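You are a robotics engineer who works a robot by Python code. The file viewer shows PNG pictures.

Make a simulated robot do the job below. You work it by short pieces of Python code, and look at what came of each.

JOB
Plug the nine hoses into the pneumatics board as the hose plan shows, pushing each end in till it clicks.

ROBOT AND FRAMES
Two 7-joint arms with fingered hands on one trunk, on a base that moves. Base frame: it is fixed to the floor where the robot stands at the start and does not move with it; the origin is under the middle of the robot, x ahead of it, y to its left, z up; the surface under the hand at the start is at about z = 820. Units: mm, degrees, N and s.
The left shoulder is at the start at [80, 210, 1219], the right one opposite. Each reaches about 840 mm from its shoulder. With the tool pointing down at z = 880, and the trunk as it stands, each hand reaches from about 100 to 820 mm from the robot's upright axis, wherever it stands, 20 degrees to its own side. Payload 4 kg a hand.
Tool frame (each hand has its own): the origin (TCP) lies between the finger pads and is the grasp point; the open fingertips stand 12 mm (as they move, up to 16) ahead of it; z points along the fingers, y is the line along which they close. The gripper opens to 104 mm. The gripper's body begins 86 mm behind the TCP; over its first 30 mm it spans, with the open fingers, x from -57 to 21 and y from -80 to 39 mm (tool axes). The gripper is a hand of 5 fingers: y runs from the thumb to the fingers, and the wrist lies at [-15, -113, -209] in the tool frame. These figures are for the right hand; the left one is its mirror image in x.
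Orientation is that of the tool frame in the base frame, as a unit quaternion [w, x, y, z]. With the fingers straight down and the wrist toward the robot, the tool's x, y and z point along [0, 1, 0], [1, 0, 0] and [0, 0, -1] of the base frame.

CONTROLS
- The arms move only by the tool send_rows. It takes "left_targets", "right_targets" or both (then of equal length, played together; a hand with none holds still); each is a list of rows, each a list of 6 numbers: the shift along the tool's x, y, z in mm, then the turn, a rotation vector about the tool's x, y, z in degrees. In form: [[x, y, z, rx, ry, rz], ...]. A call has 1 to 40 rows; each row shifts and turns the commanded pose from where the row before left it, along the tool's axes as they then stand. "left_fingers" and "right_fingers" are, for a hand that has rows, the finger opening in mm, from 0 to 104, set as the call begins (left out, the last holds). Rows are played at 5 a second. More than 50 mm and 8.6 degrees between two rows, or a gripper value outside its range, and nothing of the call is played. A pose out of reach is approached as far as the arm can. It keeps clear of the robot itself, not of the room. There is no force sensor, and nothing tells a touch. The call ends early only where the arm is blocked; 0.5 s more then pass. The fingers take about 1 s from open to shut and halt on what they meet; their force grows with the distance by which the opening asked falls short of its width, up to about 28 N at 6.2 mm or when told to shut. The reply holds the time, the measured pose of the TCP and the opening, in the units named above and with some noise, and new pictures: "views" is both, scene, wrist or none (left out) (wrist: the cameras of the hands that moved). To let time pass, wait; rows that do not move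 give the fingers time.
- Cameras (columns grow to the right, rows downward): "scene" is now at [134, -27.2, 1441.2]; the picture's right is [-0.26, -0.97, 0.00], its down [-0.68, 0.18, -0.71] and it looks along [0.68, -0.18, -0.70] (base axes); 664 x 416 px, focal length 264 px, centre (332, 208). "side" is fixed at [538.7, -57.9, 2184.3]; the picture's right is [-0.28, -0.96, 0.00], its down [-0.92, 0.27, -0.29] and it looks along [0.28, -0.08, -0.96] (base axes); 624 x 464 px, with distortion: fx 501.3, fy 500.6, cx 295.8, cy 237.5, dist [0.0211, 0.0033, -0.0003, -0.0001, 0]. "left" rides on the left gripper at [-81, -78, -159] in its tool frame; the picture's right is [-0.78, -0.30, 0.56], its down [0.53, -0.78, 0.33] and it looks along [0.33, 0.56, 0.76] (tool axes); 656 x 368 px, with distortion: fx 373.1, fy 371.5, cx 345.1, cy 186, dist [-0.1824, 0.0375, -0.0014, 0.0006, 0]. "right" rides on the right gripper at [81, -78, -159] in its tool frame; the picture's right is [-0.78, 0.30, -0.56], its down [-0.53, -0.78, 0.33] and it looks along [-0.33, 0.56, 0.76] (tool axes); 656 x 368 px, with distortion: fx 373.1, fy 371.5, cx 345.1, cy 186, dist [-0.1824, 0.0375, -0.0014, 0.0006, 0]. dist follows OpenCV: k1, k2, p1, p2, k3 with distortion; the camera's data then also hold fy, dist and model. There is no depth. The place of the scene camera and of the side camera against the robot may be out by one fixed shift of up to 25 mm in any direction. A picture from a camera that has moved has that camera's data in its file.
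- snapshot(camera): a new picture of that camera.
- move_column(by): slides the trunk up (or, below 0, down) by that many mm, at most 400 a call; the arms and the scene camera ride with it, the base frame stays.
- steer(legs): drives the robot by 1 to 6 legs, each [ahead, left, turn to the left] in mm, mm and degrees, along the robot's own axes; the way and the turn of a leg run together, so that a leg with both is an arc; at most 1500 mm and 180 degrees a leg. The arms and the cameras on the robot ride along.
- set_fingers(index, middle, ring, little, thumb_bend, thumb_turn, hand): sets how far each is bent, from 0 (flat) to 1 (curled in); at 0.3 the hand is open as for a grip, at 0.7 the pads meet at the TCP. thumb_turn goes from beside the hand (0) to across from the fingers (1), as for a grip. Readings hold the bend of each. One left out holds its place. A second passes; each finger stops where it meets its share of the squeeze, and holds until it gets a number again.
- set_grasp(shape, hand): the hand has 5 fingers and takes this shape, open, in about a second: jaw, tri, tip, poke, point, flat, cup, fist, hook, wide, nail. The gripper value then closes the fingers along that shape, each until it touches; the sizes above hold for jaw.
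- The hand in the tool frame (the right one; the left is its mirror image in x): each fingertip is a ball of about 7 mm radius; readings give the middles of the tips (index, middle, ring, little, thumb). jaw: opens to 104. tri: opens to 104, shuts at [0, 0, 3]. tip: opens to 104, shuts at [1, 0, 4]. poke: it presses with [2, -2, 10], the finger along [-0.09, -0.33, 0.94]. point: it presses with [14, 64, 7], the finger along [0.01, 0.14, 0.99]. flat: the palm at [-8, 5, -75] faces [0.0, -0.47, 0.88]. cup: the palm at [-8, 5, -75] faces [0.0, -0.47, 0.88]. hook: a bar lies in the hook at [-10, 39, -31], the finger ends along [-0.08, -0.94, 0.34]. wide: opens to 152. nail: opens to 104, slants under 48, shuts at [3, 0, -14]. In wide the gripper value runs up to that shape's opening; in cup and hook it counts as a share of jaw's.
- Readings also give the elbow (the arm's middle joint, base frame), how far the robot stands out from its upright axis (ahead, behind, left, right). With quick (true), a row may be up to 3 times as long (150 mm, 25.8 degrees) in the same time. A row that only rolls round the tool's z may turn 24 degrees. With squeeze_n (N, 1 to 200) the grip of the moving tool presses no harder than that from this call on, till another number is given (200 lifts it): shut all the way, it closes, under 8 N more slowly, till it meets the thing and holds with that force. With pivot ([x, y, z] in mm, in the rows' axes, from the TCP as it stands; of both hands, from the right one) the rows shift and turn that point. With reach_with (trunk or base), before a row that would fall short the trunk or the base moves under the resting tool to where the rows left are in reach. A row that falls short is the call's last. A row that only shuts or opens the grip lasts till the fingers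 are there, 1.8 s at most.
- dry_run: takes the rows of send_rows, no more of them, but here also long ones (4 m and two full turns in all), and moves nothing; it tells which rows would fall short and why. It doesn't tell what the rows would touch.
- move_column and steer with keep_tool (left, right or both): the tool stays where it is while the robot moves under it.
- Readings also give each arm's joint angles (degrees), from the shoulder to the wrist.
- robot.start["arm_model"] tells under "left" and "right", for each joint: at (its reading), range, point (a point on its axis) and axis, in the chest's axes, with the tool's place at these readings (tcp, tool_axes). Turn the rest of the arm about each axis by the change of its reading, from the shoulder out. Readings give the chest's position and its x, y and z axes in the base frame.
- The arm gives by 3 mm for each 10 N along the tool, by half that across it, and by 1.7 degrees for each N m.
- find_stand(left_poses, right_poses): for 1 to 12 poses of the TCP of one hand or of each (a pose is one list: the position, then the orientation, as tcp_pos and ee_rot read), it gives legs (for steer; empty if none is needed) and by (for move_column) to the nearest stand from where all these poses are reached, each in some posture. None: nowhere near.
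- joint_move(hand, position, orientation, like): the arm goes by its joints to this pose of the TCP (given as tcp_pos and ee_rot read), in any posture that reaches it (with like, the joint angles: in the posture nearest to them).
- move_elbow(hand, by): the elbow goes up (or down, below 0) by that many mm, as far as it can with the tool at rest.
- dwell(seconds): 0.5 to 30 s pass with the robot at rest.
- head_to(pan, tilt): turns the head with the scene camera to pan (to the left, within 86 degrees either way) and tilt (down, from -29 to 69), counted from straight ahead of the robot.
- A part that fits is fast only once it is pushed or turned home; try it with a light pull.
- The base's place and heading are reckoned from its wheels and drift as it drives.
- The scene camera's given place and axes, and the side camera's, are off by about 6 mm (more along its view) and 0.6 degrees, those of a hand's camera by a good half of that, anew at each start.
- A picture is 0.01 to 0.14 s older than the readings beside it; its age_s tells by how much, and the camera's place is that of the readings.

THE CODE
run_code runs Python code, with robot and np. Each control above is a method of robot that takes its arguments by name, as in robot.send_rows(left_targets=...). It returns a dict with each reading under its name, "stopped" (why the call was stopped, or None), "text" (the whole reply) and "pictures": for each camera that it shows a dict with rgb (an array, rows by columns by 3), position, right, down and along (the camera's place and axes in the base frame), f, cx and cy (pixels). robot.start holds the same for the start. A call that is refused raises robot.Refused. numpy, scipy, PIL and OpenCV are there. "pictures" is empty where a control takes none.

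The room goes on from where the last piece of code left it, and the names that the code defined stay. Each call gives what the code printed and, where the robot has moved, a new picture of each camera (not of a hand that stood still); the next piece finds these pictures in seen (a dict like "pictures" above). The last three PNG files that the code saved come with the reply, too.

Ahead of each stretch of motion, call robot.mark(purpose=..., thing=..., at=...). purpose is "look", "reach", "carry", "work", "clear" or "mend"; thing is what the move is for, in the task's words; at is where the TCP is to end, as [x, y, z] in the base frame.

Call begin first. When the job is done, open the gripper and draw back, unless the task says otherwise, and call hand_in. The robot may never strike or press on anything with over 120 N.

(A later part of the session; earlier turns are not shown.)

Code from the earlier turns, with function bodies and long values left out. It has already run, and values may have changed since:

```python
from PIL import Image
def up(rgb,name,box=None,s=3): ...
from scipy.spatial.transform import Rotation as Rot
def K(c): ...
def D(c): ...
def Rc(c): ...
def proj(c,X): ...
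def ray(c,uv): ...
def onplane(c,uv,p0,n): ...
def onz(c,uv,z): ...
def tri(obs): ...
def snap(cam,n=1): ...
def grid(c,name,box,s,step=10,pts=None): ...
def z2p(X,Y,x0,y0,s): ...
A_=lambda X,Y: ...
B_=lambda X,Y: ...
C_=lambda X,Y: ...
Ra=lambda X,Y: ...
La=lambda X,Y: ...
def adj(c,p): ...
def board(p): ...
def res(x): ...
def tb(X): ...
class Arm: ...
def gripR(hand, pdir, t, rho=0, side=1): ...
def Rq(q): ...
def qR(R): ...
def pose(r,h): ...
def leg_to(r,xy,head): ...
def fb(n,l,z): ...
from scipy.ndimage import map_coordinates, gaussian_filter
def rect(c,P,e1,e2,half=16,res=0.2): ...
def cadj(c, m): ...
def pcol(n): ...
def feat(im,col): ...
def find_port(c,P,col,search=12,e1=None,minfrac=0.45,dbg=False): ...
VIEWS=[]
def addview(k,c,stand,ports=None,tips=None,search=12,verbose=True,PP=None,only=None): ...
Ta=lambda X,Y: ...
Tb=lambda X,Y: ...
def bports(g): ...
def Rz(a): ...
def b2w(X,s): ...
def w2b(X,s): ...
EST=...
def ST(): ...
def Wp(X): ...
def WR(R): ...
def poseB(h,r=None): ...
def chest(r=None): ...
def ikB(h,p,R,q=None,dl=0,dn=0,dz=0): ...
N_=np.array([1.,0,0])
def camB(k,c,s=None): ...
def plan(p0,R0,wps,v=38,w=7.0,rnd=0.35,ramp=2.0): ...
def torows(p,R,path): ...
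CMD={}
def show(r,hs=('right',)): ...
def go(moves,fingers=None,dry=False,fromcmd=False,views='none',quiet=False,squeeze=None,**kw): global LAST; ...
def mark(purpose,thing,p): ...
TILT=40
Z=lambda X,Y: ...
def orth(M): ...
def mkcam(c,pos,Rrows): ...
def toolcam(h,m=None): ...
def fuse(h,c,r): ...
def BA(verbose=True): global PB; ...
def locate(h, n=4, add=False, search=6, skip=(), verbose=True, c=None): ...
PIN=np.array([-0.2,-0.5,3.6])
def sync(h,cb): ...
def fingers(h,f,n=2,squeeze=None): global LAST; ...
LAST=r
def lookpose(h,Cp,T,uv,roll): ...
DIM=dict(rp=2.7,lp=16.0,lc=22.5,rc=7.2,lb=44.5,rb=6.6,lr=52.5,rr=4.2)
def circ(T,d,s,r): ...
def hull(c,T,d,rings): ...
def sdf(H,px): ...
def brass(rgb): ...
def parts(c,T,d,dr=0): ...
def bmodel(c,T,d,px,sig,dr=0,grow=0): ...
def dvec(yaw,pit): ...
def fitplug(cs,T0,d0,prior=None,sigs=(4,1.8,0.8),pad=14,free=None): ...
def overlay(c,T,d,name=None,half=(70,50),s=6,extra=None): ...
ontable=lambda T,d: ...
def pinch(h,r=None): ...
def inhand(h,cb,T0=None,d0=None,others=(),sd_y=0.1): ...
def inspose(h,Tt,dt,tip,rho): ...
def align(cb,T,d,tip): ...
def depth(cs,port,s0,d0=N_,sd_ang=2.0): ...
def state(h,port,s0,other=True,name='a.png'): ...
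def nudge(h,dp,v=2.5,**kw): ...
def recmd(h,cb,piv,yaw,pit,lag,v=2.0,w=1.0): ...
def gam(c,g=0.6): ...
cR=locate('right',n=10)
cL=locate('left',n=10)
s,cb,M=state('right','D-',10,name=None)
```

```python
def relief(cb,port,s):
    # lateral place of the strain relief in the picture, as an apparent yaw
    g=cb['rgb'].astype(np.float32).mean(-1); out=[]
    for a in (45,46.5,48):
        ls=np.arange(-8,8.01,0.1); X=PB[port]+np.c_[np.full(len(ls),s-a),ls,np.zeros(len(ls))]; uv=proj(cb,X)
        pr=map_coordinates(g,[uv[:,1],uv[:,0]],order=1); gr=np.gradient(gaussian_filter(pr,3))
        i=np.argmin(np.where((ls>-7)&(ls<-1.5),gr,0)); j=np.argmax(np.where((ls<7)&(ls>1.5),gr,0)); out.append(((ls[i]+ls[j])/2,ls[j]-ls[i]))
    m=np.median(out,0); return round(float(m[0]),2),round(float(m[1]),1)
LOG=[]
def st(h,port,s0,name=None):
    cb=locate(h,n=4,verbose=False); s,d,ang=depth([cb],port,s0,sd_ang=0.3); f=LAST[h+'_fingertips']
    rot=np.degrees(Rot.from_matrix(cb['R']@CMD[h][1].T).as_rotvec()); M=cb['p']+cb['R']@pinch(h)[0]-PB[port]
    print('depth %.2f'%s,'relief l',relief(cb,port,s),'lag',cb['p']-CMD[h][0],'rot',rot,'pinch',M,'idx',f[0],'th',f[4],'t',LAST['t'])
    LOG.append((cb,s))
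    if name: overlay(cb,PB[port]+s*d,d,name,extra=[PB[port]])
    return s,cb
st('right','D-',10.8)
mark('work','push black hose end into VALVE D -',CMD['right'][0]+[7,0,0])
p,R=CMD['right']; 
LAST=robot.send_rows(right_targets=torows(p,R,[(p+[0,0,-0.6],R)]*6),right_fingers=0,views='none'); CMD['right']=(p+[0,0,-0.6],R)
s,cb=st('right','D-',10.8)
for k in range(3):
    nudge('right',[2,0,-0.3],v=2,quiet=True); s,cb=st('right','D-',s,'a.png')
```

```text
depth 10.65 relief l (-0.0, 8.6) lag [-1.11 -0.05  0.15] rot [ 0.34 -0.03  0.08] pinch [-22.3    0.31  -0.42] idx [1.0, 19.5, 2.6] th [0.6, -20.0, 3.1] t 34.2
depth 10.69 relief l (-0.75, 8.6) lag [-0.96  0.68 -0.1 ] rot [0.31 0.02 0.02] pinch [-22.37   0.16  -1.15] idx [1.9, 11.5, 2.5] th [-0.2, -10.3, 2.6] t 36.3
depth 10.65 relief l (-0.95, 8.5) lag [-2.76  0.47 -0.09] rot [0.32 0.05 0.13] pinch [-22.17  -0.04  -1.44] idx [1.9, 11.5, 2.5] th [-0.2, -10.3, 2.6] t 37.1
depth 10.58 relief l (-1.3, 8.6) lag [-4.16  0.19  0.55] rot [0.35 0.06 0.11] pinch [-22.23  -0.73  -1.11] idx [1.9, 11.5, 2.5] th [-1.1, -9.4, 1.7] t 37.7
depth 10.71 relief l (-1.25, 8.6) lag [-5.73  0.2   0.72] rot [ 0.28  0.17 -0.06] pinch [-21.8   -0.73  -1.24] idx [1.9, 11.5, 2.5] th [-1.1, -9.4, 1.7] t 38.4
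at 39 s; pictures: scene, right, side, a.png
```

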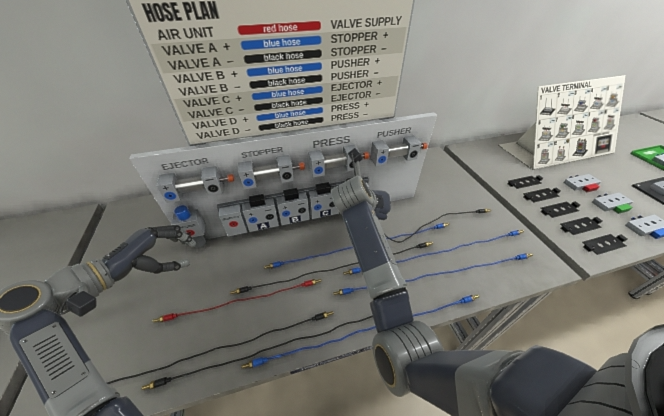

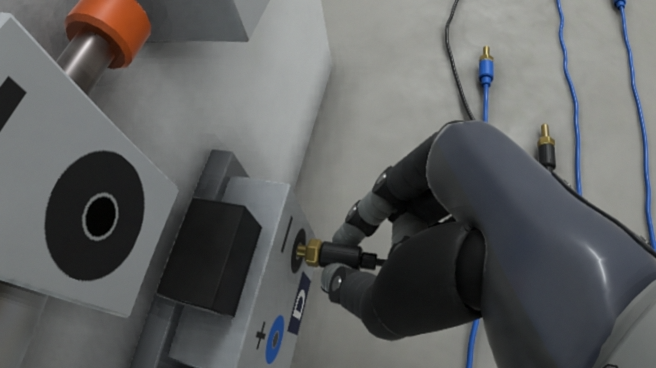

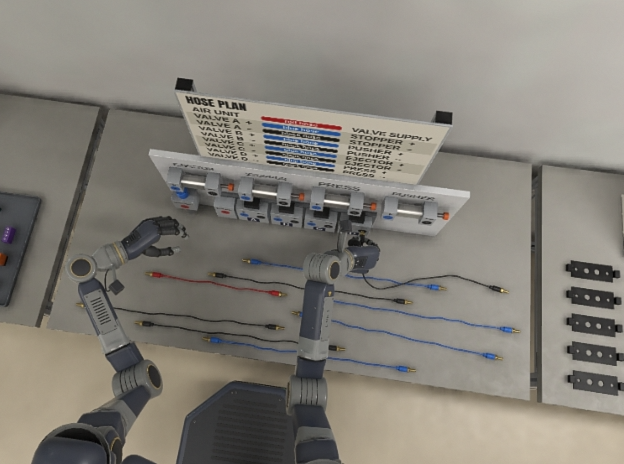

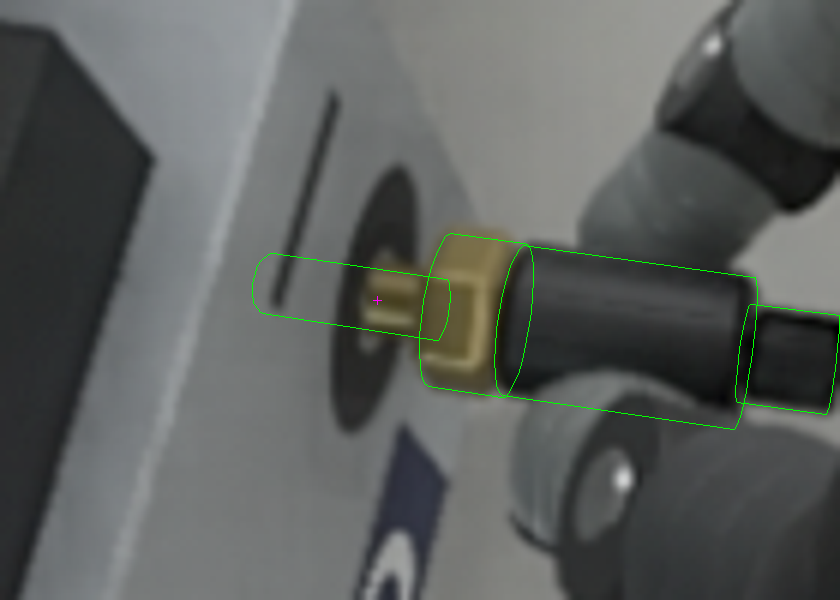

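```python
for k in range(3):
    nudge('right',[0.5,0.9,0],v=2,quiet=True); s,cb=st('right','D-',s,'a.png')
    if s>13: break
cL=locate('left',n=8,verbose=False)
grid(gam(cL,0.7),'c.png',(530,80,590,125),16,pts=proj(cL,[PB['D-']+[-k,0,0] for k in (0,10,20,30,40)]))
```

```text
depth 10.68 relief l (-1.3, 8.6) lag [-5.96 -0.71  0.75] rot [ 0.28  0.19 -0.12] pinch [-21.54  -0.73  -1.22] idx [1.9, 11.5, 2.5] th [-1.1, -9.4, 1.7] t 39.1
depth 10.76 relief l (-0.7, 8.5) lag [-6.32 -1.15  0.33] rot [ 0.26  0.31 -0.21] pinch [-21.4   -0.28  -1.64] idx [1.9, 11.5, 2.5] th [-1.1, -9.4, 1.7] t 39.7
depth 10.91 relief l (-0.5, 8.5) lag [-6.72 -1.92  0.3 ] rot [ 0.24  0.31 -0.21] pinch [-21.3   -0.15  -1.67] idx [1.9, 11.5, 2.5] th [-1.1, -9.4, 1.7] t 40.4
at 40 s; pictures: scene, side, a.png, c.png
```

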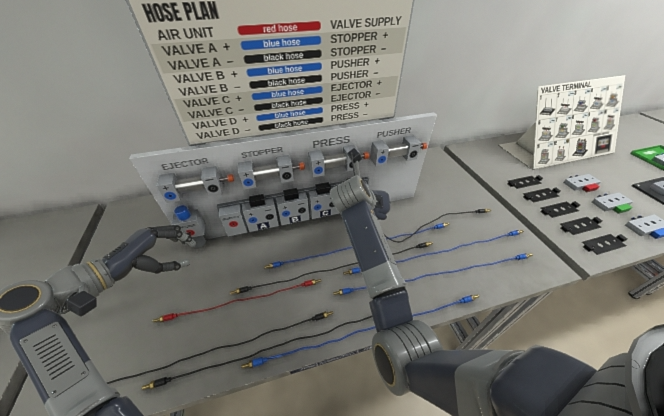

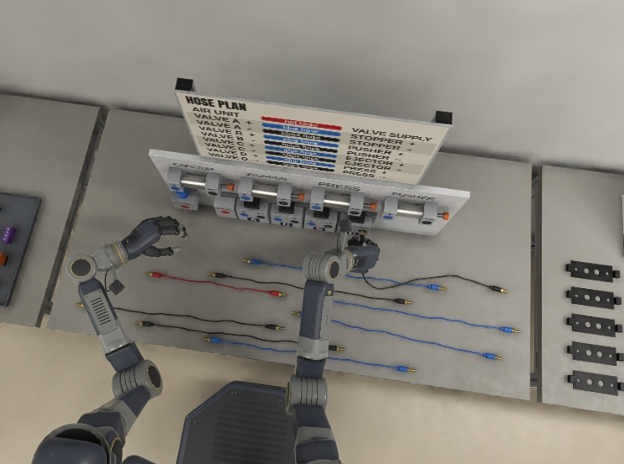

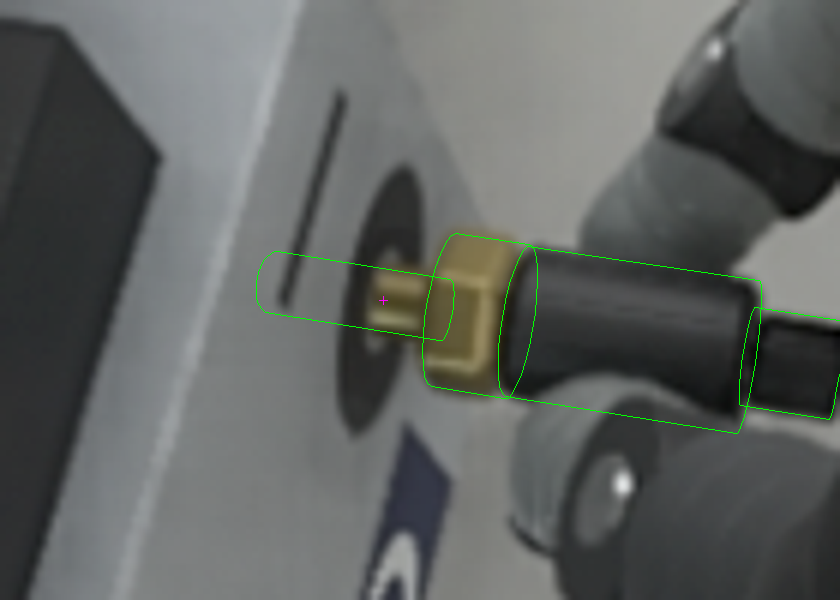

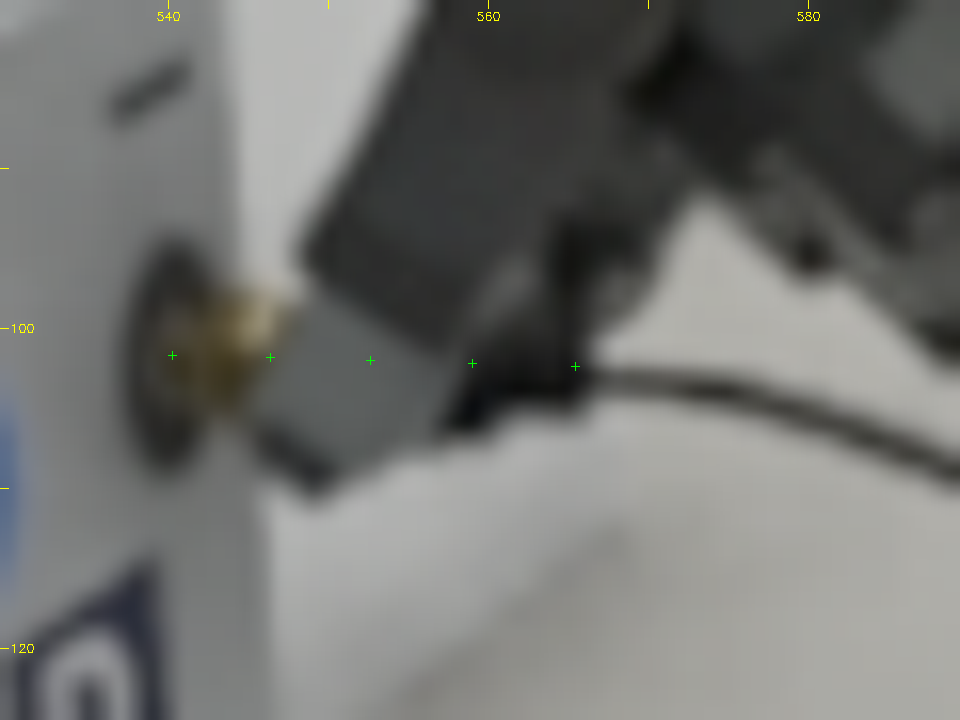

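```python
def hosez(port,cL,a=(44,47,50)):
    g=cL['rgb'].astype(np.float32).mean(-1); out=[]
    for k in a:
        zs=np.arange(-5,4.01,0.1); X=PB[port]+np.c_[np.full(len(zs),-k),np.zeros(len(zs)),zs]; uv=proj(cL,X)
        pr=map_coordinates(g,[uv[:,1],uv[:,0]],order=3); out.append(zs[np.argmin(gaussian_filter(pr,5))])
    return np.round(out,1)
print(hosez('D-',cL))
for k in range(3):
    nudge('right',[0.3,0,1.1],v=2,quiet=True); s,cb=st('right','D-',s,'a.png'); cL=locate('left',n=6,verbose=False); print('   hose z',hosez('D-',cL))
    if s>13: break
grid(gam(cL,0.7),'c.png',(530,80,590,125),16,pts=proj(cL,[PB['D-']+[-k,0,0] for k in (0,10,20,30,40)]))
```

```text
[-1.4 -1.5 -1.8]
depth 10.99 relief l (-0.35, 8.5) lag [-6.98 -1.78 -0.99] rot [ 0.23  0.37 -0.19] pinch [-20.4    0.17  -1.84] idx [1.9, 11.5, 2.5] th [0.2, -9.9, 2.8] t 40.9
   hose z [-1.4 -1.5 -1.9]
depth 11.26 relief l (-0.3, 8.6) lag [-7.09 -1.68 -1.95] rot [ 0.25  0.42 -0.19] pinch [-20.2    0.28  -1.7 ] idx [1.9, 11.5, 2.5] th [0.2, -9.9, 2.8] t 41.6
   hose z [-1.4 -1.4 -1.8]
depth 14.82 relief l (-0.2, 8.6) lag [-4.45 -1.49 -2.52] rot [ 0.29  0.45 -0.1 ] pinch [-17.26   0.47  -1.18] idx [1.9, 11.5, 2.5] th [0.2, -9.9, 2.8] t 42.2
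   hose z [-0.5 -0.8 -1. ]
at 42 s; pictures: scene, right, side, a.png, c.png
```

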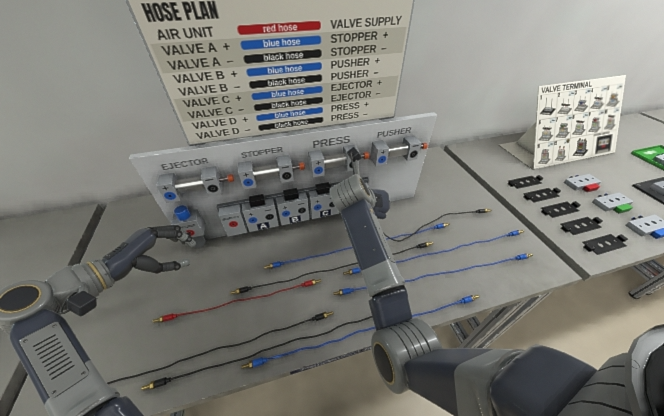

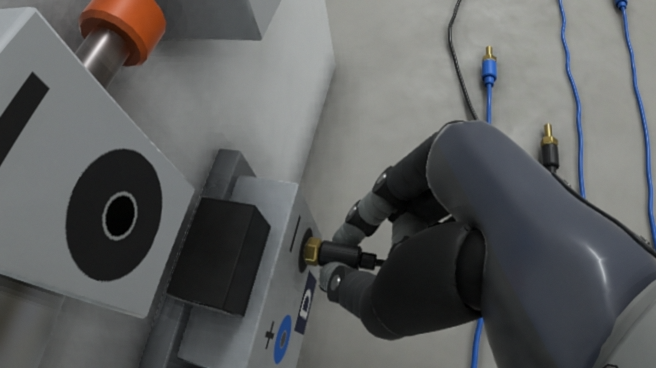

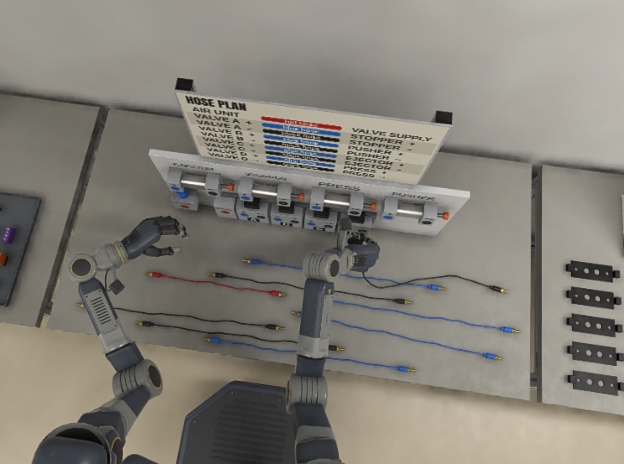

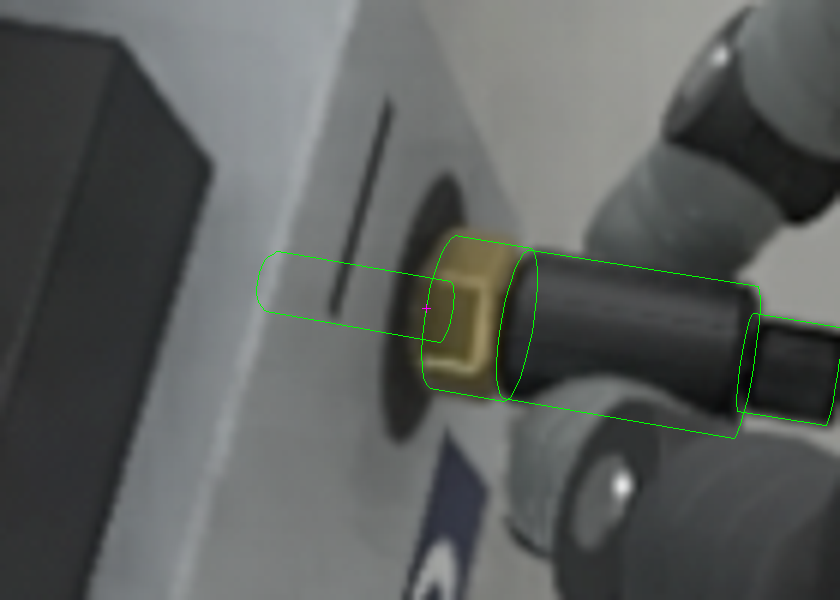

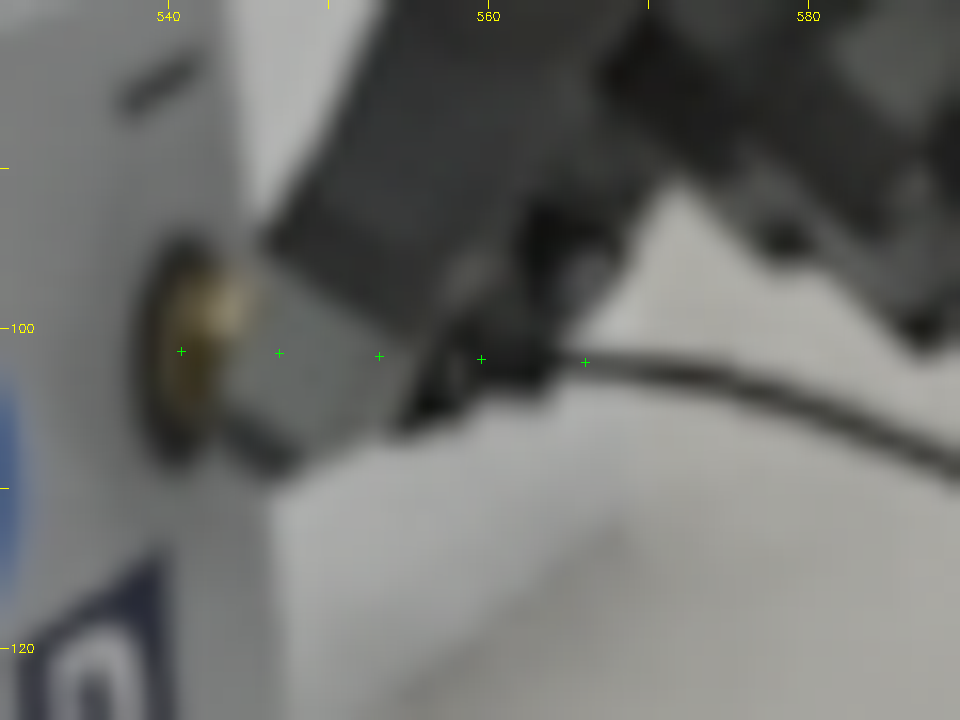

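```python
nudge('right',[3,0,0],v=2,quiet=True); s,cb=st('right','D-',s)
cR=locate('right',n=8,verbose=False)
grid(gam(cR,0.7),'b.png',(270,215,395,300),11,pts=proj(cR,[PB['D-']+[-k,0,0] for k in (0,10,20,30,40)]))
```

```text
depth 16.01 relief l (-0.25, 8.6) lag [-6.45 -1.34 -1.77] rot [ 0.3   0.5  -0.19] pinch [-16.26   0.62  -0.43] idx [1.9, 11.5, 2.5] th [0.2, -9.9, 2.8] t 42.8
at 43 s; pictures: scene, side, b.png
```

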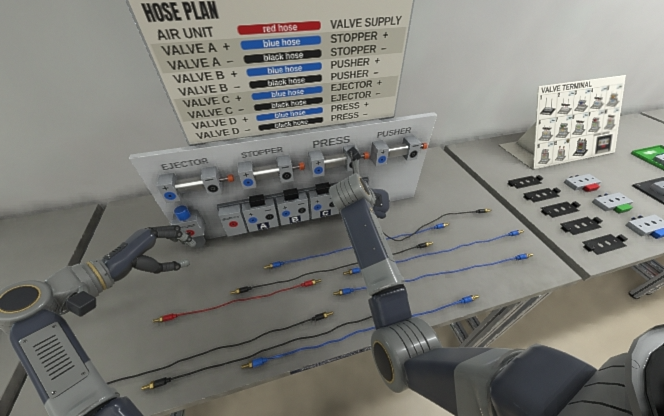

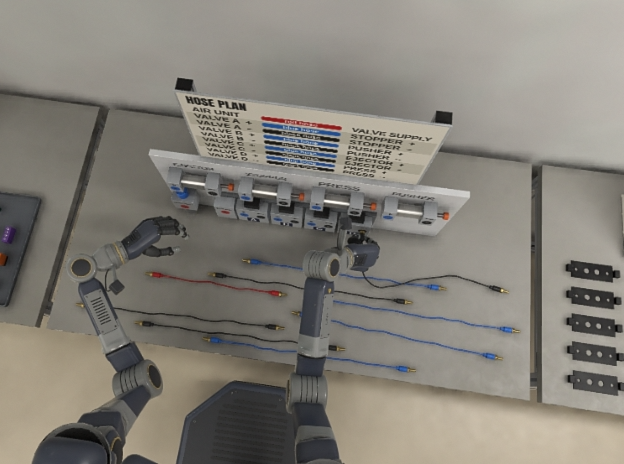

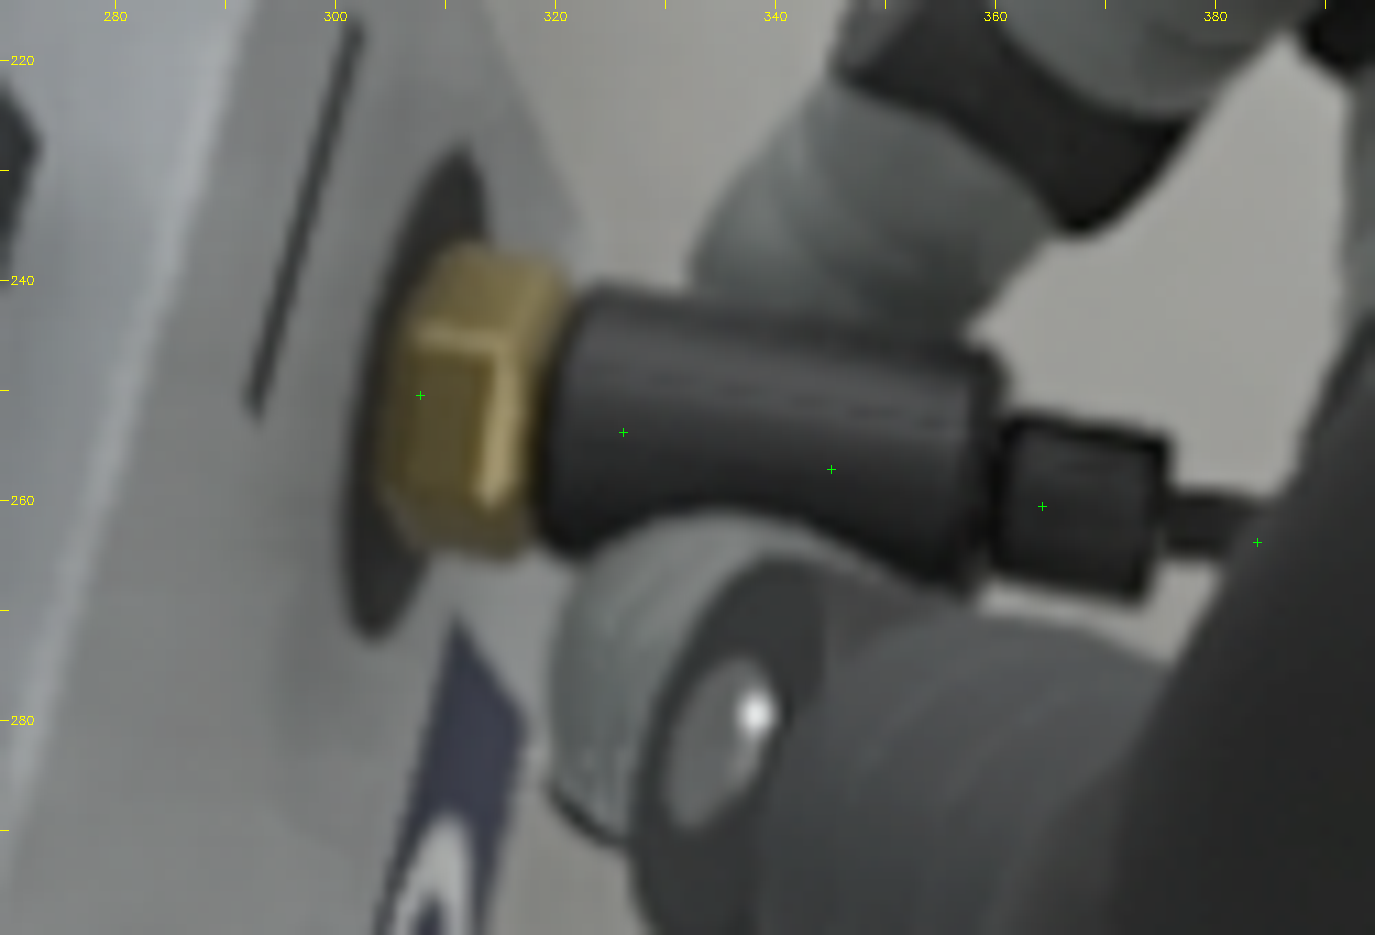

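```python
mark('work','pull test of black hose end in VALVE D -',CMD['right'][0]+[-9,-1,-1])
nudge('right',[-9,-1.3,-1.3],v=3,quiet=True); s,cb=st('right','D-',s,'a.png')
cS=snap('side',4); grid(cS,'b.png',(230,200,530,390),4.5)
```

```text
depth 15.92 relief l (0.05, 8.5) lag [ 0.79  0.2  -0.72] rot [0.3  0.04 0.15] pinch [-17.89   0.38   0.1 ] idx [1.9, 11.5, 2.5] th [1.5, -9.2, 1.7] t 44.2
at 44 s; pictures: scene, side, a.png, b.png
```

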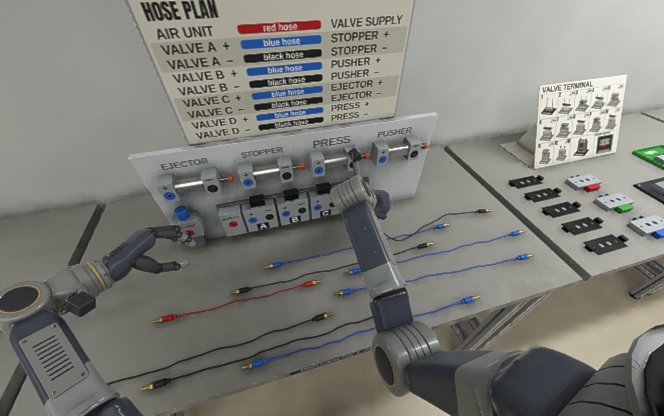

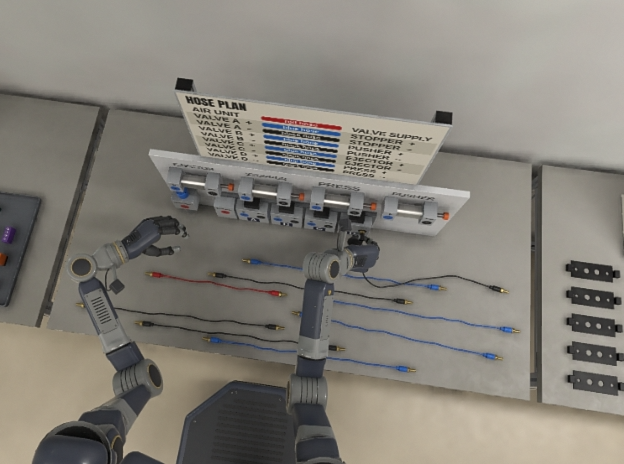

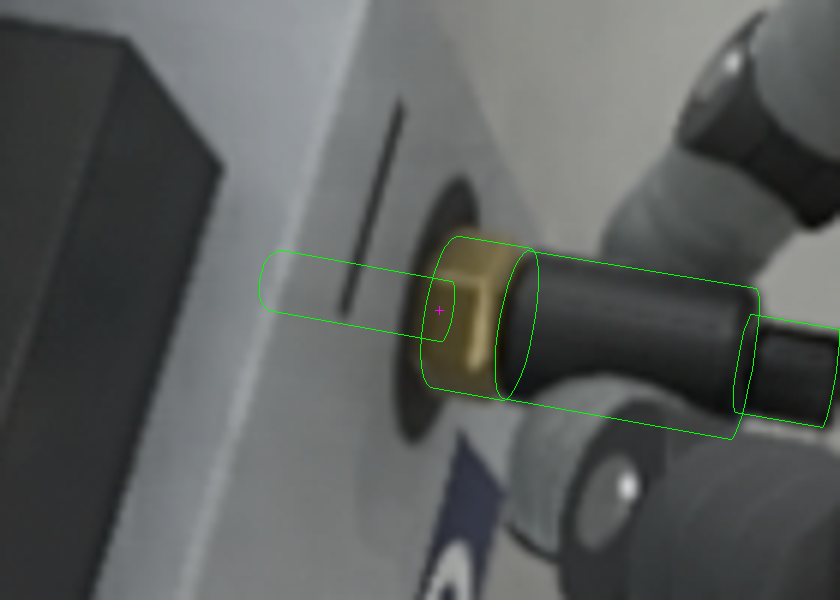

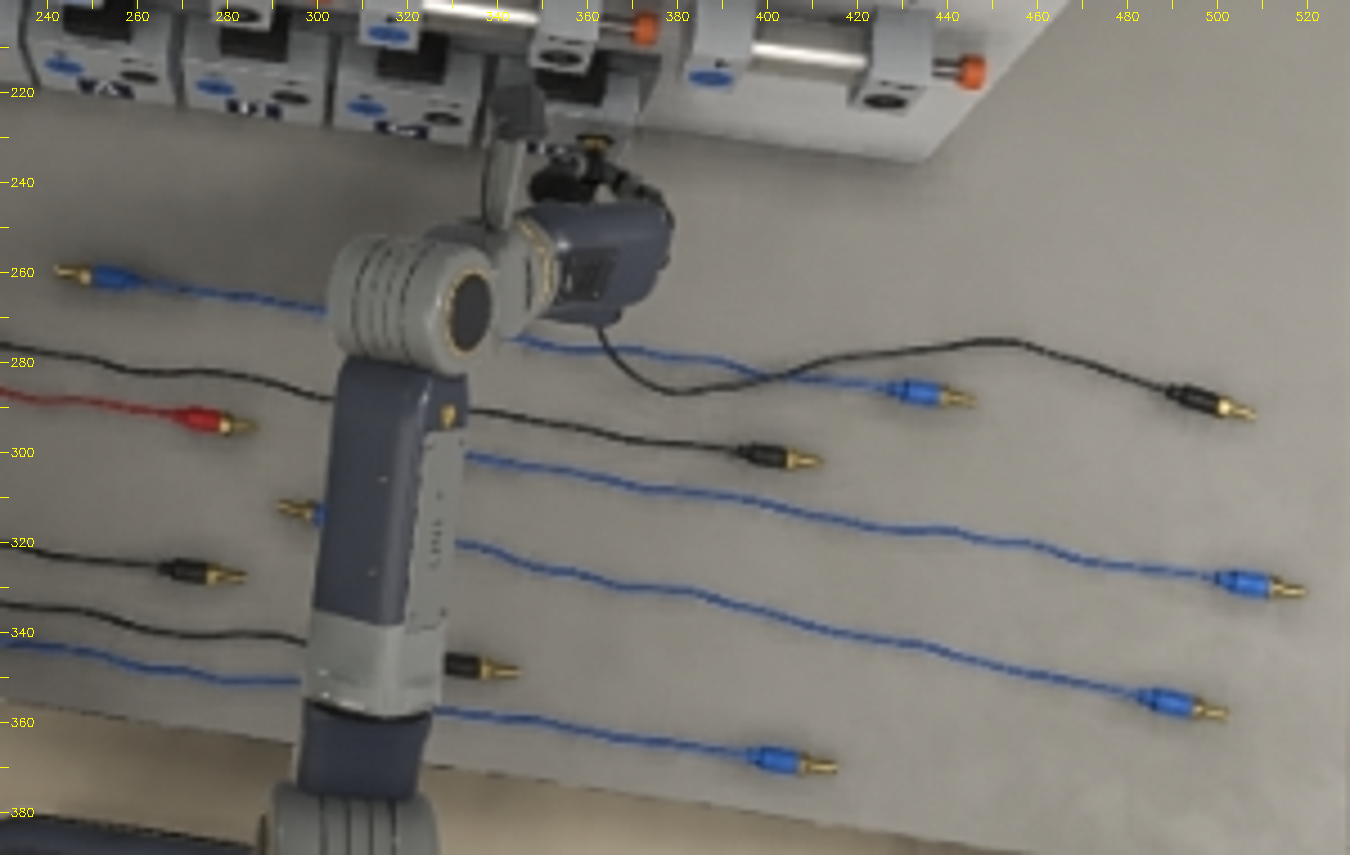

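```python
DIM.update(rp=2.9,lp=16.2,lc=22.8,lb=43.6,lr=51.2,rr=4.3)
def xsec(c,T,d,s,r,rng=3.0,ds=(-1,0,1)):
    X=T-s*d; v=X-c['position']; e=np.cross(d,v); e/=np.linalg.norm(e)
    ls=np.arange(-r-rng-1,r+rng+1.001,0.1); pr=0
    for k in ds:
        uv=proj(c,X-k*d+ls[:,None]*e); pr=pr+np.stack([map_coordinates(c['rgb'][...,j].astype(np.float32),[uv[:,1],uv[:,0]],order=1,mode='nearest') for j in range(3)],1)/len(ds)
    g=np.linalg.norm(np.gradient(gaussian_filter(pr,(2.5,0)),axis=0),axis=1)
    os_=np.arange(-rng,rng+.001,0.05); sc=np.sqrt(np.interp(os_-r,ls,g)*np.interp(os_+r,ls,g)); i=sc.argmax()
    return os_[i],e,sc[i]
def tableplug(cb,T0,d0,name=None,z=None):
    z=EST['zt'] if z is None else z
    pr=lambda T,d:np.array([(T[2]-z)/0.05,d[2]/0.002])
    T,d,info=fitplug([cb],T0,d0,pr,sigs=(5,2,0.8),pad=18)
    return T,d,info
def hoverpose(h,T,d,rho=3,up=45,s=34):
    R=gripR(h,d,TILT,rho); return T-s*d-R@PIN+[0,0,up],R
def release(h,op=27):
    return fingers(h,op,3)
def away(h,back=18,up=30):
    p,R=CMD[h]; return (p+[-back,0,up],R)
T5=np.r_[EST['tips']['5L'],EST['zt']]
cb=camB('right',VIEWS[4]['c']); a=onz(cb,Ta(634,926),EST['zt']); b=onz(cb,Ta(948,1096),EST['zt']); d5=(a-b)/np.linalg.norm(a-b); print(T5,a,d5)
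mark('clear','black hose end in VALVE D -',CMD['right'][0]+[-18,0,30])
p,R=CMD['right']; go({'right':[(p+[1.5,0,0],R)]},fromcmd=True,v=0.8,fingers={'right':27},quiet=True)
ph,Rh=hoverpose('right',T5,d5)
mark('reach','left end of a blue hose',ph)
w0=away('right')
go({'right':[w0,(ph+[10,-5,45],Rh),(ph,Rh)]},fromcmd=True,v=30,w=7)
cb=locate('right',add=True)
T,d,info=tableplug(cb,T5,d5); print(T,d,info); overlay(cb,T,d,'a.png')
```

```text
[767.02 182.89 828.06] [766.89 182.58 828.06] [0.02 1.   0.  ]
right t 50.2 B [766.73 146.83 876.2 ] w 29.2 idx [-0.3, 20.9, 4.5] th [0.4, -21.7, 3.2] q [7.7, 12.5, 15.5, 95.8, 41.0, -83.3, -3.3] stopped None
   err [-0.38  0.11  0.28] [0.1  0.03 0.13]
right ports ['AIR', 'SUP', 'A+', 'B-', 'C+', 'C-', 'D+', 'D-'] corr [-0.22  0.13 -0.59  0.01 -0.04 -0.07] rms 0.21
[766.69 183.   828.05] [-0.12  0.99 -0.  ] {'rms': 0.155, 'nuis': array([-2.29, -0.36])}
at 50 s; pictures: scene, right, side, a.png
```

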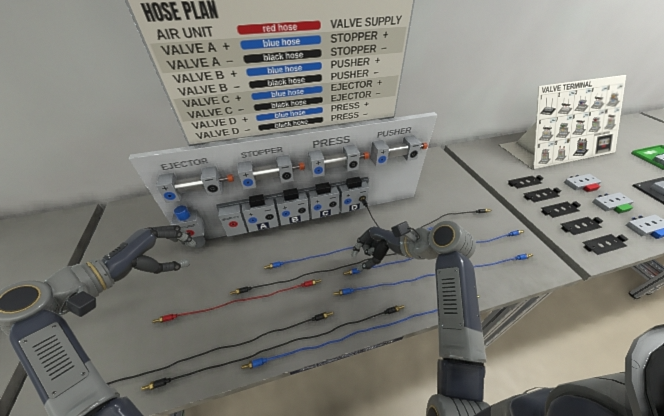

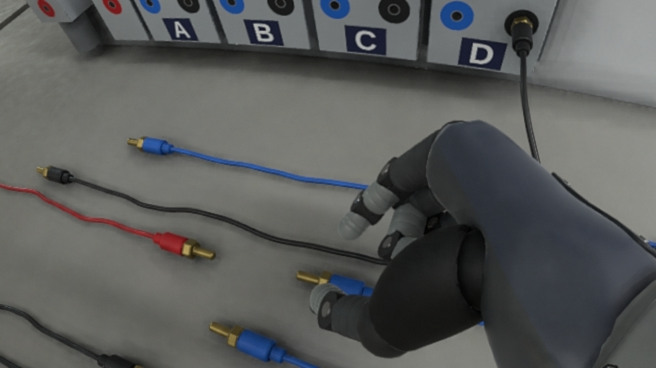

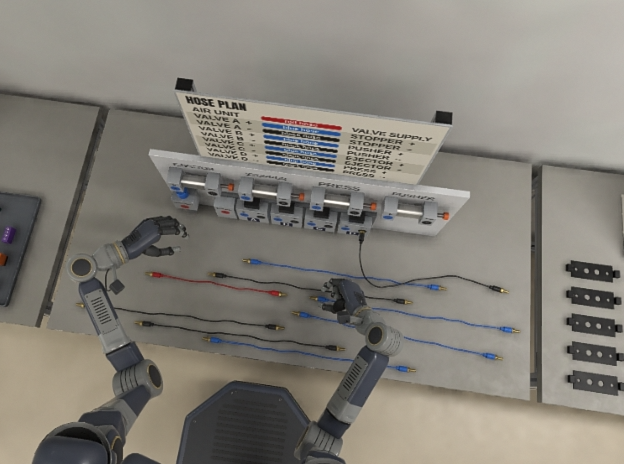

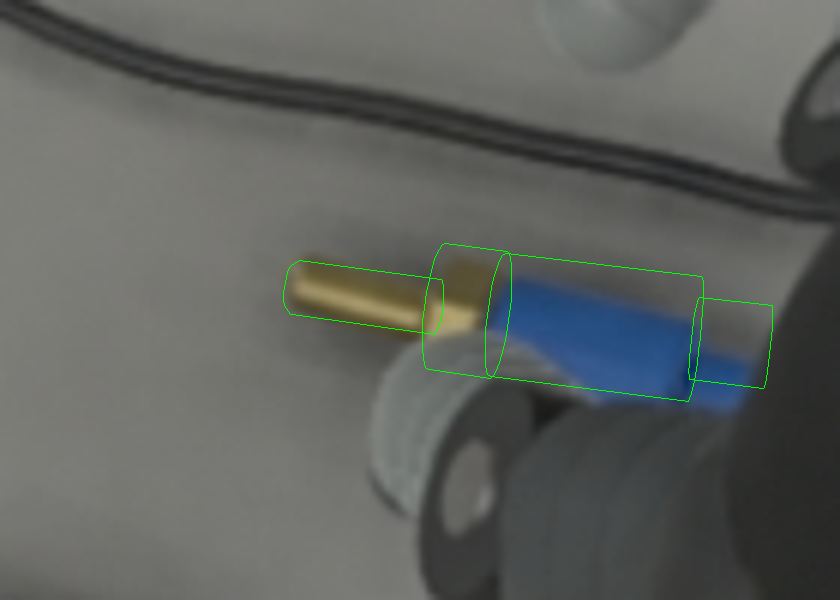

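```python
DONE={'D-'}
for uv in [(300,246),(330,252),(360,258)]: print(onz(cb,uv,823))
T=np.array([766.8,182.7,EST['zt']]); d=d5
Pg,Rg=hoverpose('right',T,d,up=-0.5); Pg=Pg+[-0.5,0,0]
sync('right',cb); mark('reach','left end of a blue hose',Pg)
go({'right':[(Pg+[0,0,12],Rg),(Pg,Rg)]},fromcmd=True,v=16,fingers={'right':21})
cb=locate('right'); T,d,info=tableplug(cb,T,d); print(T,d,info); overlay(cb,T,d,'a.png')
print('pinch-axis',cb['p']+cb['R']@pinch('right')[0]-(T-34*d), LAST['right_fingertips'])
```

```text
[789.02 189.1  823.  ]
[789.82 167.71 823.  ]
[790.46 147.06 823.  ]
right t 51.6 B [766.36 146.44 831.3 ] w 21.1 idx [0.6, 15.5, 4.4] th [0.0, -18.3, 2.7] q [7.5, 9.3, 15.6, 90.3, 42.8, -76.3, -8.8] stopped None
   err [-0.03 -0.09  0.88] [ 0.06 -0.46 -0.49]
right no ports
[767.18 182.5  828.05] [ 0.02  1.   -0.  ] {'rms': 0.081, 'nuis': array([-0.16, -0.32])}
pinch-axis [-2.27  0.22  1.15] [[0.6, 15.5, 4.4], [-8.6, -5.0, -47.2], [-25.1, -7.1, -56.3], [-35.8, -8.3, -62.1], [0.0, -18.3, 2.7]]
at 52 s; pictures: scene, right, side, a.png
```

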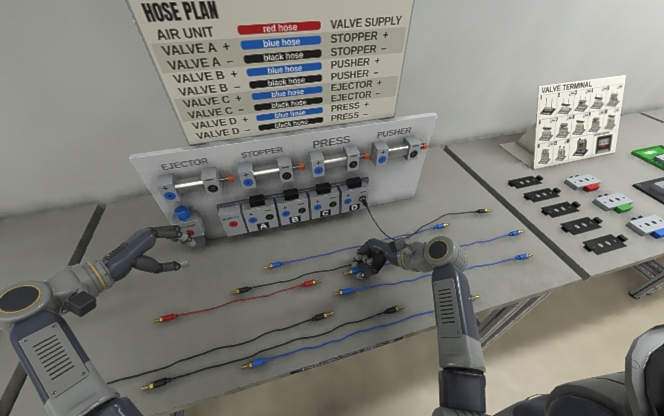

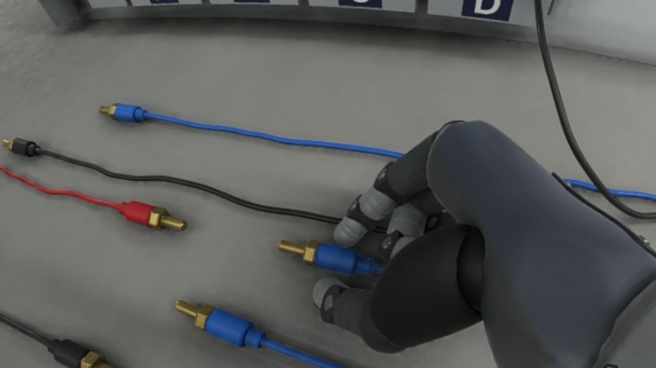

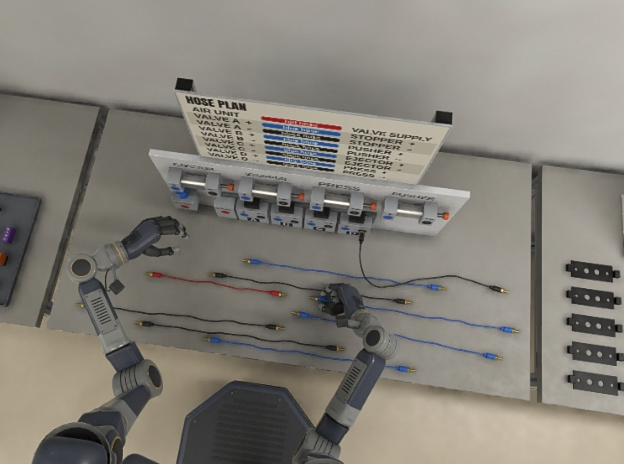

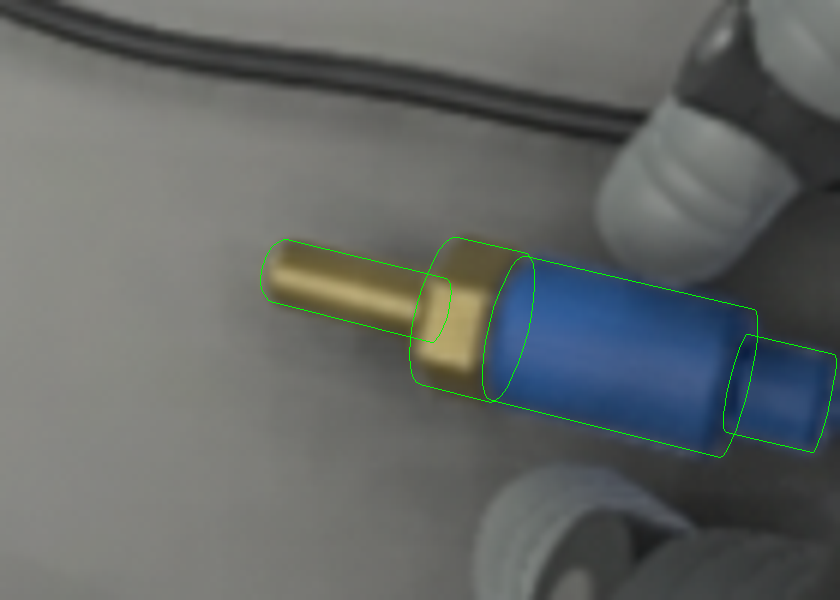

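```python
def close(h,n=5):
    global LAST
    LAST=robot.send_rows(views='none',**{h+'_targets':[[0.]*6]*n,h+'_fingers':0})
    f=LAST[h+'_fingertips']; print('closed w',LAST[h+'_gripper_width'],f[0],f[4])
def inhand(h,cb,others=(),sd_y=0.15,verbose=True):
    m,a,w=pinch(h); R,p=cb['R'],cb['p']; M=p+R@m; A=R@a; sg=1 if h=='right' else -1
    d0=R@np.array([sg*np.cos(np.radians(TILT)),0,np.sin(np.radians(TILT))]); T0=M+34*d0-2*np.cross(d0,A)*0
    def prior0(T,d):
        return np.array([(T-34*d-M)@A/sd_y,d@A/0.01,(T-M)@np.cross(d,A)/1.0,(d@np.cross(d0,A))/0.01])
    T,d,info=fitplug([cb],T0,d0,prior0)
    pts=[]
    for s in (45.5,48.5):
        o,e,q=xsec(cb,T,d,s,DIM['rr']); 
        if q>0.4: pts.append((s,T-s*d+o*e,e,0.03))
    for c in others:
        for s,r in ((55,1.7),(58,1.7)):
            o,e,q=xsec(c,T,d,s,r,rng=4)
            if q>0.4: pts.append((s,T-s*d+o*e,e,0.15))
    def prior(T,d):
        r=[(T-34*d-M)@A/sd_y,d@A/0.02,(d@np.cross(d0,A))/0.02]
        return np.array(r+[(T-s*d-X)@e/sd for s,X,e,sd in pts])
    T,d,info=fitplug([cb]+list(others),T,d,prior,sigs=(1.5,0.8))
    Tt,dt=R.T@(T-p),R.T@d
    if verbose: print('  inhand tip',Tt,'tilt',round(np.degrees(np.arctan2(dt[2],sg*dt[0])),1),'yaw',round(np.degrees(np.arcsin(dt[1])),1),'s',round((T-M)@d,1),'e',round(sg*(T-M)@np.cross(d,A),2),'y',round((T-34*d-M)@A,2),'w',round(w,1),len(pts),info)
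    return T,d,Tt,dt
close('right')
cb=locate('right',verbose=False); T,d,Tt,dt=inhand('right',cb); print(T,d)
port='D+'
ps,Rs=inspose('right',Tt,dt,PB[port]-9*N_,10)
p,R=CMD['right']; mark('carry','blue hose end to VALVE D +',ps)
go({'right':[(p+[4,0,35],R),(ps+[-35,12,4],Rs),(ps,Rs)]},fromcmd=True,v=30,w=7)
cR=locate('right',add=True,skip=DONE); cL=locate('left',skip=DONE,n=6,verbose=False)
T,d,Tt,dt=inhand('right',cR); print('mono',T-PB[port],d)
T,d,Tt,dt=inhand('right',cR,[cL],sd_y=0.5); print('stereo',T-PB[port],d)
Image.fromarray(np.hstack([overlay(cR,T,d,extra=[PB[port]]),overlay(cL,T,d,half=(30,25),s=12,extra=[PB[port]])])).save('a.png')
```

```text
closed w 7.8 [1.2, 9.8, 4.5] [0.6, -10.2, 2.4]
  inhand tip [24.38 -1.08 28.27] tilt 41.8 yaw -1.2 s 34.1 e 2.83 y -0.0 w 20.1 2 {'rms': 0.097, 'nuis': array([-0.29, -0.17])}
[765.38 183.76 825.5 ] [ 0.    1.   -0.03]
right t 57.5 B [906.22 111.27 909.1 ] w 0.0 idx [5.0, -12.0, -4.2] th [-5.9, 9.2, -4.0] q [-16.5, 30.8, 6.9, 79.7, -40.1, -80.7, 115.1] stopped None
   err [ 0.28 -0.73 -0.59] [-0.27 -0.05 -0.27]
right ports ['P-', 'C-', 'D+'] corr [ 0.13 -0.84 -0.66  0.03  0.1  -0.  ] rms 0.41
  inhand tip [21.53 -0.55 46.46] tilt 56.6 yaw -1.2 s 54.3 e -7.66 y -0.07 w 23.8 2 {'rms': 0.229, 'nuis': array([-0.87, -4.62])}
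mono [  1.77   0.65 -15.53] [ 0.97  0.04 -0.25]
  inhand tip [21.45  6.33 46.44] tilt 55.2 yaw 6.8 s 54.5 e -9.46 y -2.29 w 23.8 4 {'rms': 0.178, 'nuis': array([-0.5 , -4.83, -0.1 , -2.02])}
stereo [  1.53  -6.11 -16.74] [ 0.96 -0.1  -0.25]
at 58 s; pictures: scene, right, side, a.png
```

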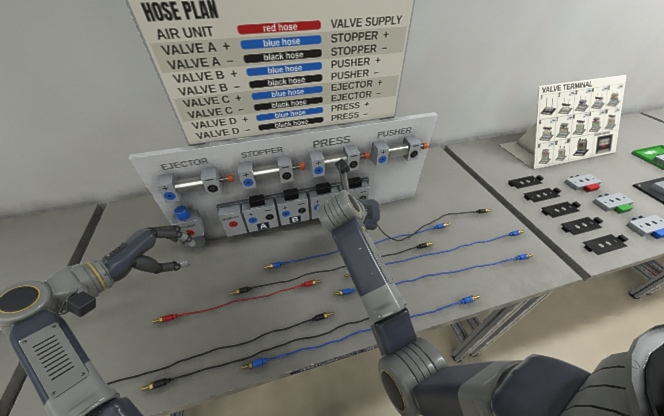

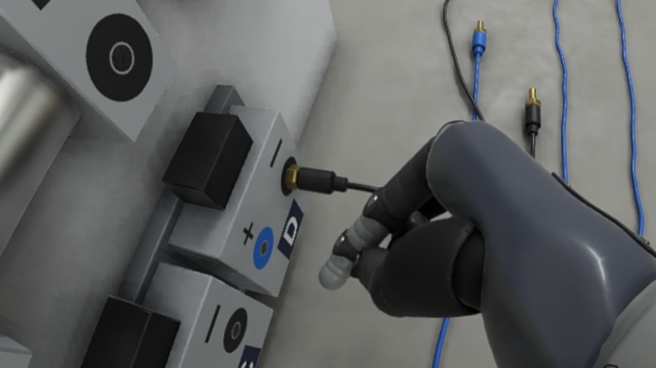

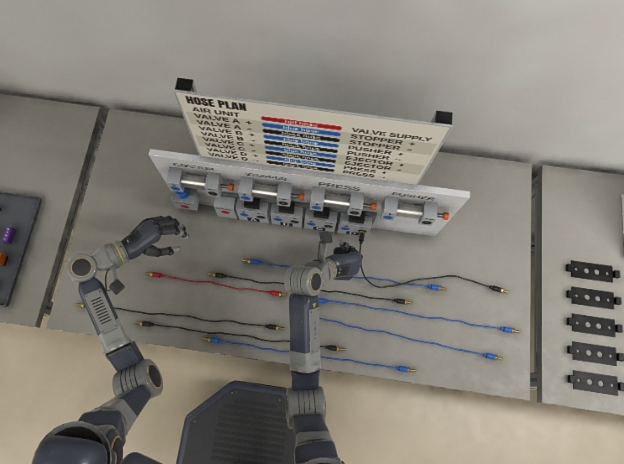

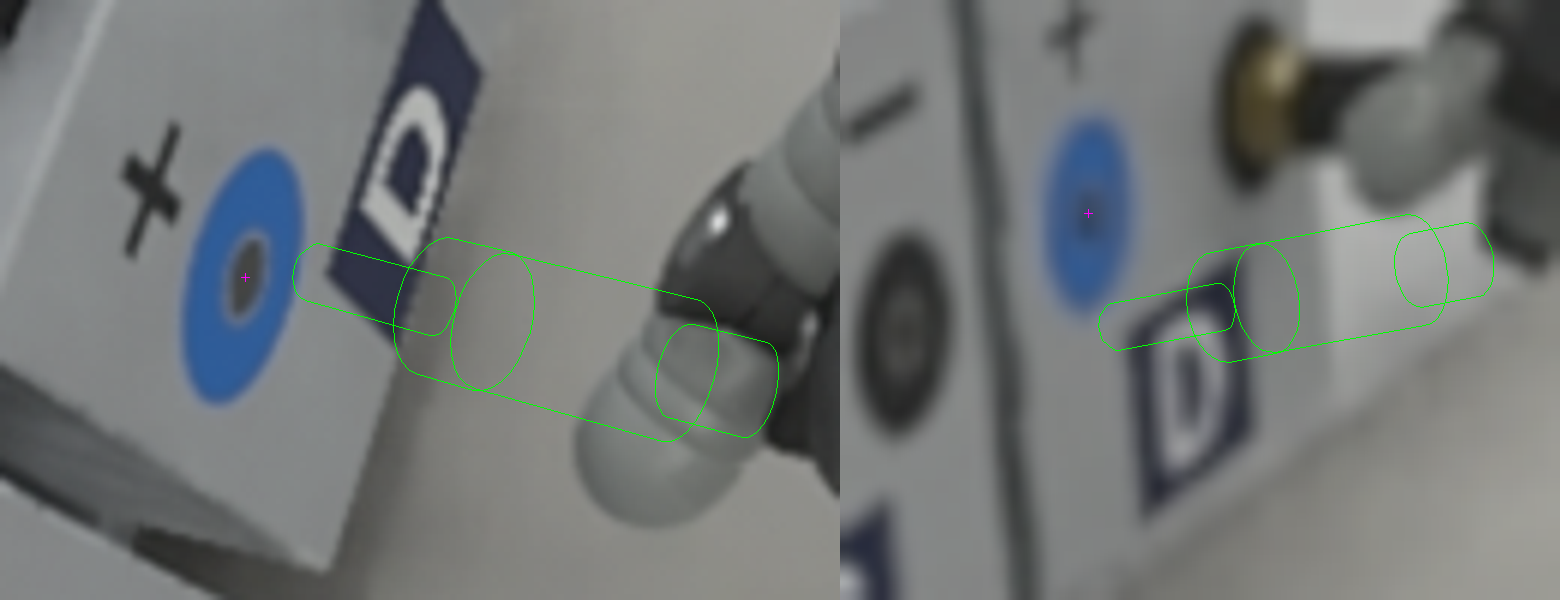

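```python
def hoverpose(h,T,d,rho=0,up=0,s=34,side=0):
    R=gripR(h,d,TILT,rho); y=R[:,1]*[1,1,0]; return T-s*d-R@PIN+[0,0,up]-side*y,R
T5=np.array([766.8,182.7,EST['zt']])
ph,Rh=hoverpose('right',T5,d5,up=48,side=16)
mark('mend','left end of a blue hose',ph)
p,R=CMD['right']
go({'right':[(p+[-30,0,12],R),(ph+[10,-5,30],Rh),(ph,Rh)]},fromcmd=True,v=30,w=7.5,fingers={'right':25})
cb=locate('right',skip=DONE)
T,d,info=tableplug(cb,T5,d5); print(T,d,info); overlay(cb,T,d,'a.png')
```

```text
right t 61.4 B [750.45 147.17 879.3 ] w 22.6 idx [0.7, 19.4, 3.4] th [0.6, -20.6, 4.0] q [8.7, 7.8, 15.3, 100.5, 43.7, -81.4, -5.0] stopped None
   err [-0.29  0.39  0.35] [ 0.08  0.01 -0.32]
right ports ['AIR', 'SUP', 'A+', 'A-', 'B+', 'B-', 'C+', 'C-', 'D+'] corr [ 0.47  0.08 -0.38  0.02 -0.02  0.02] rms 0.19
[759.86 183.07 828.06] [-0.1  1.  -0. ] {'rms': 0.075, 'nuis': array([-0.32, -0.29])}
at 61 s; pictures: scene, right, side, a.png
```

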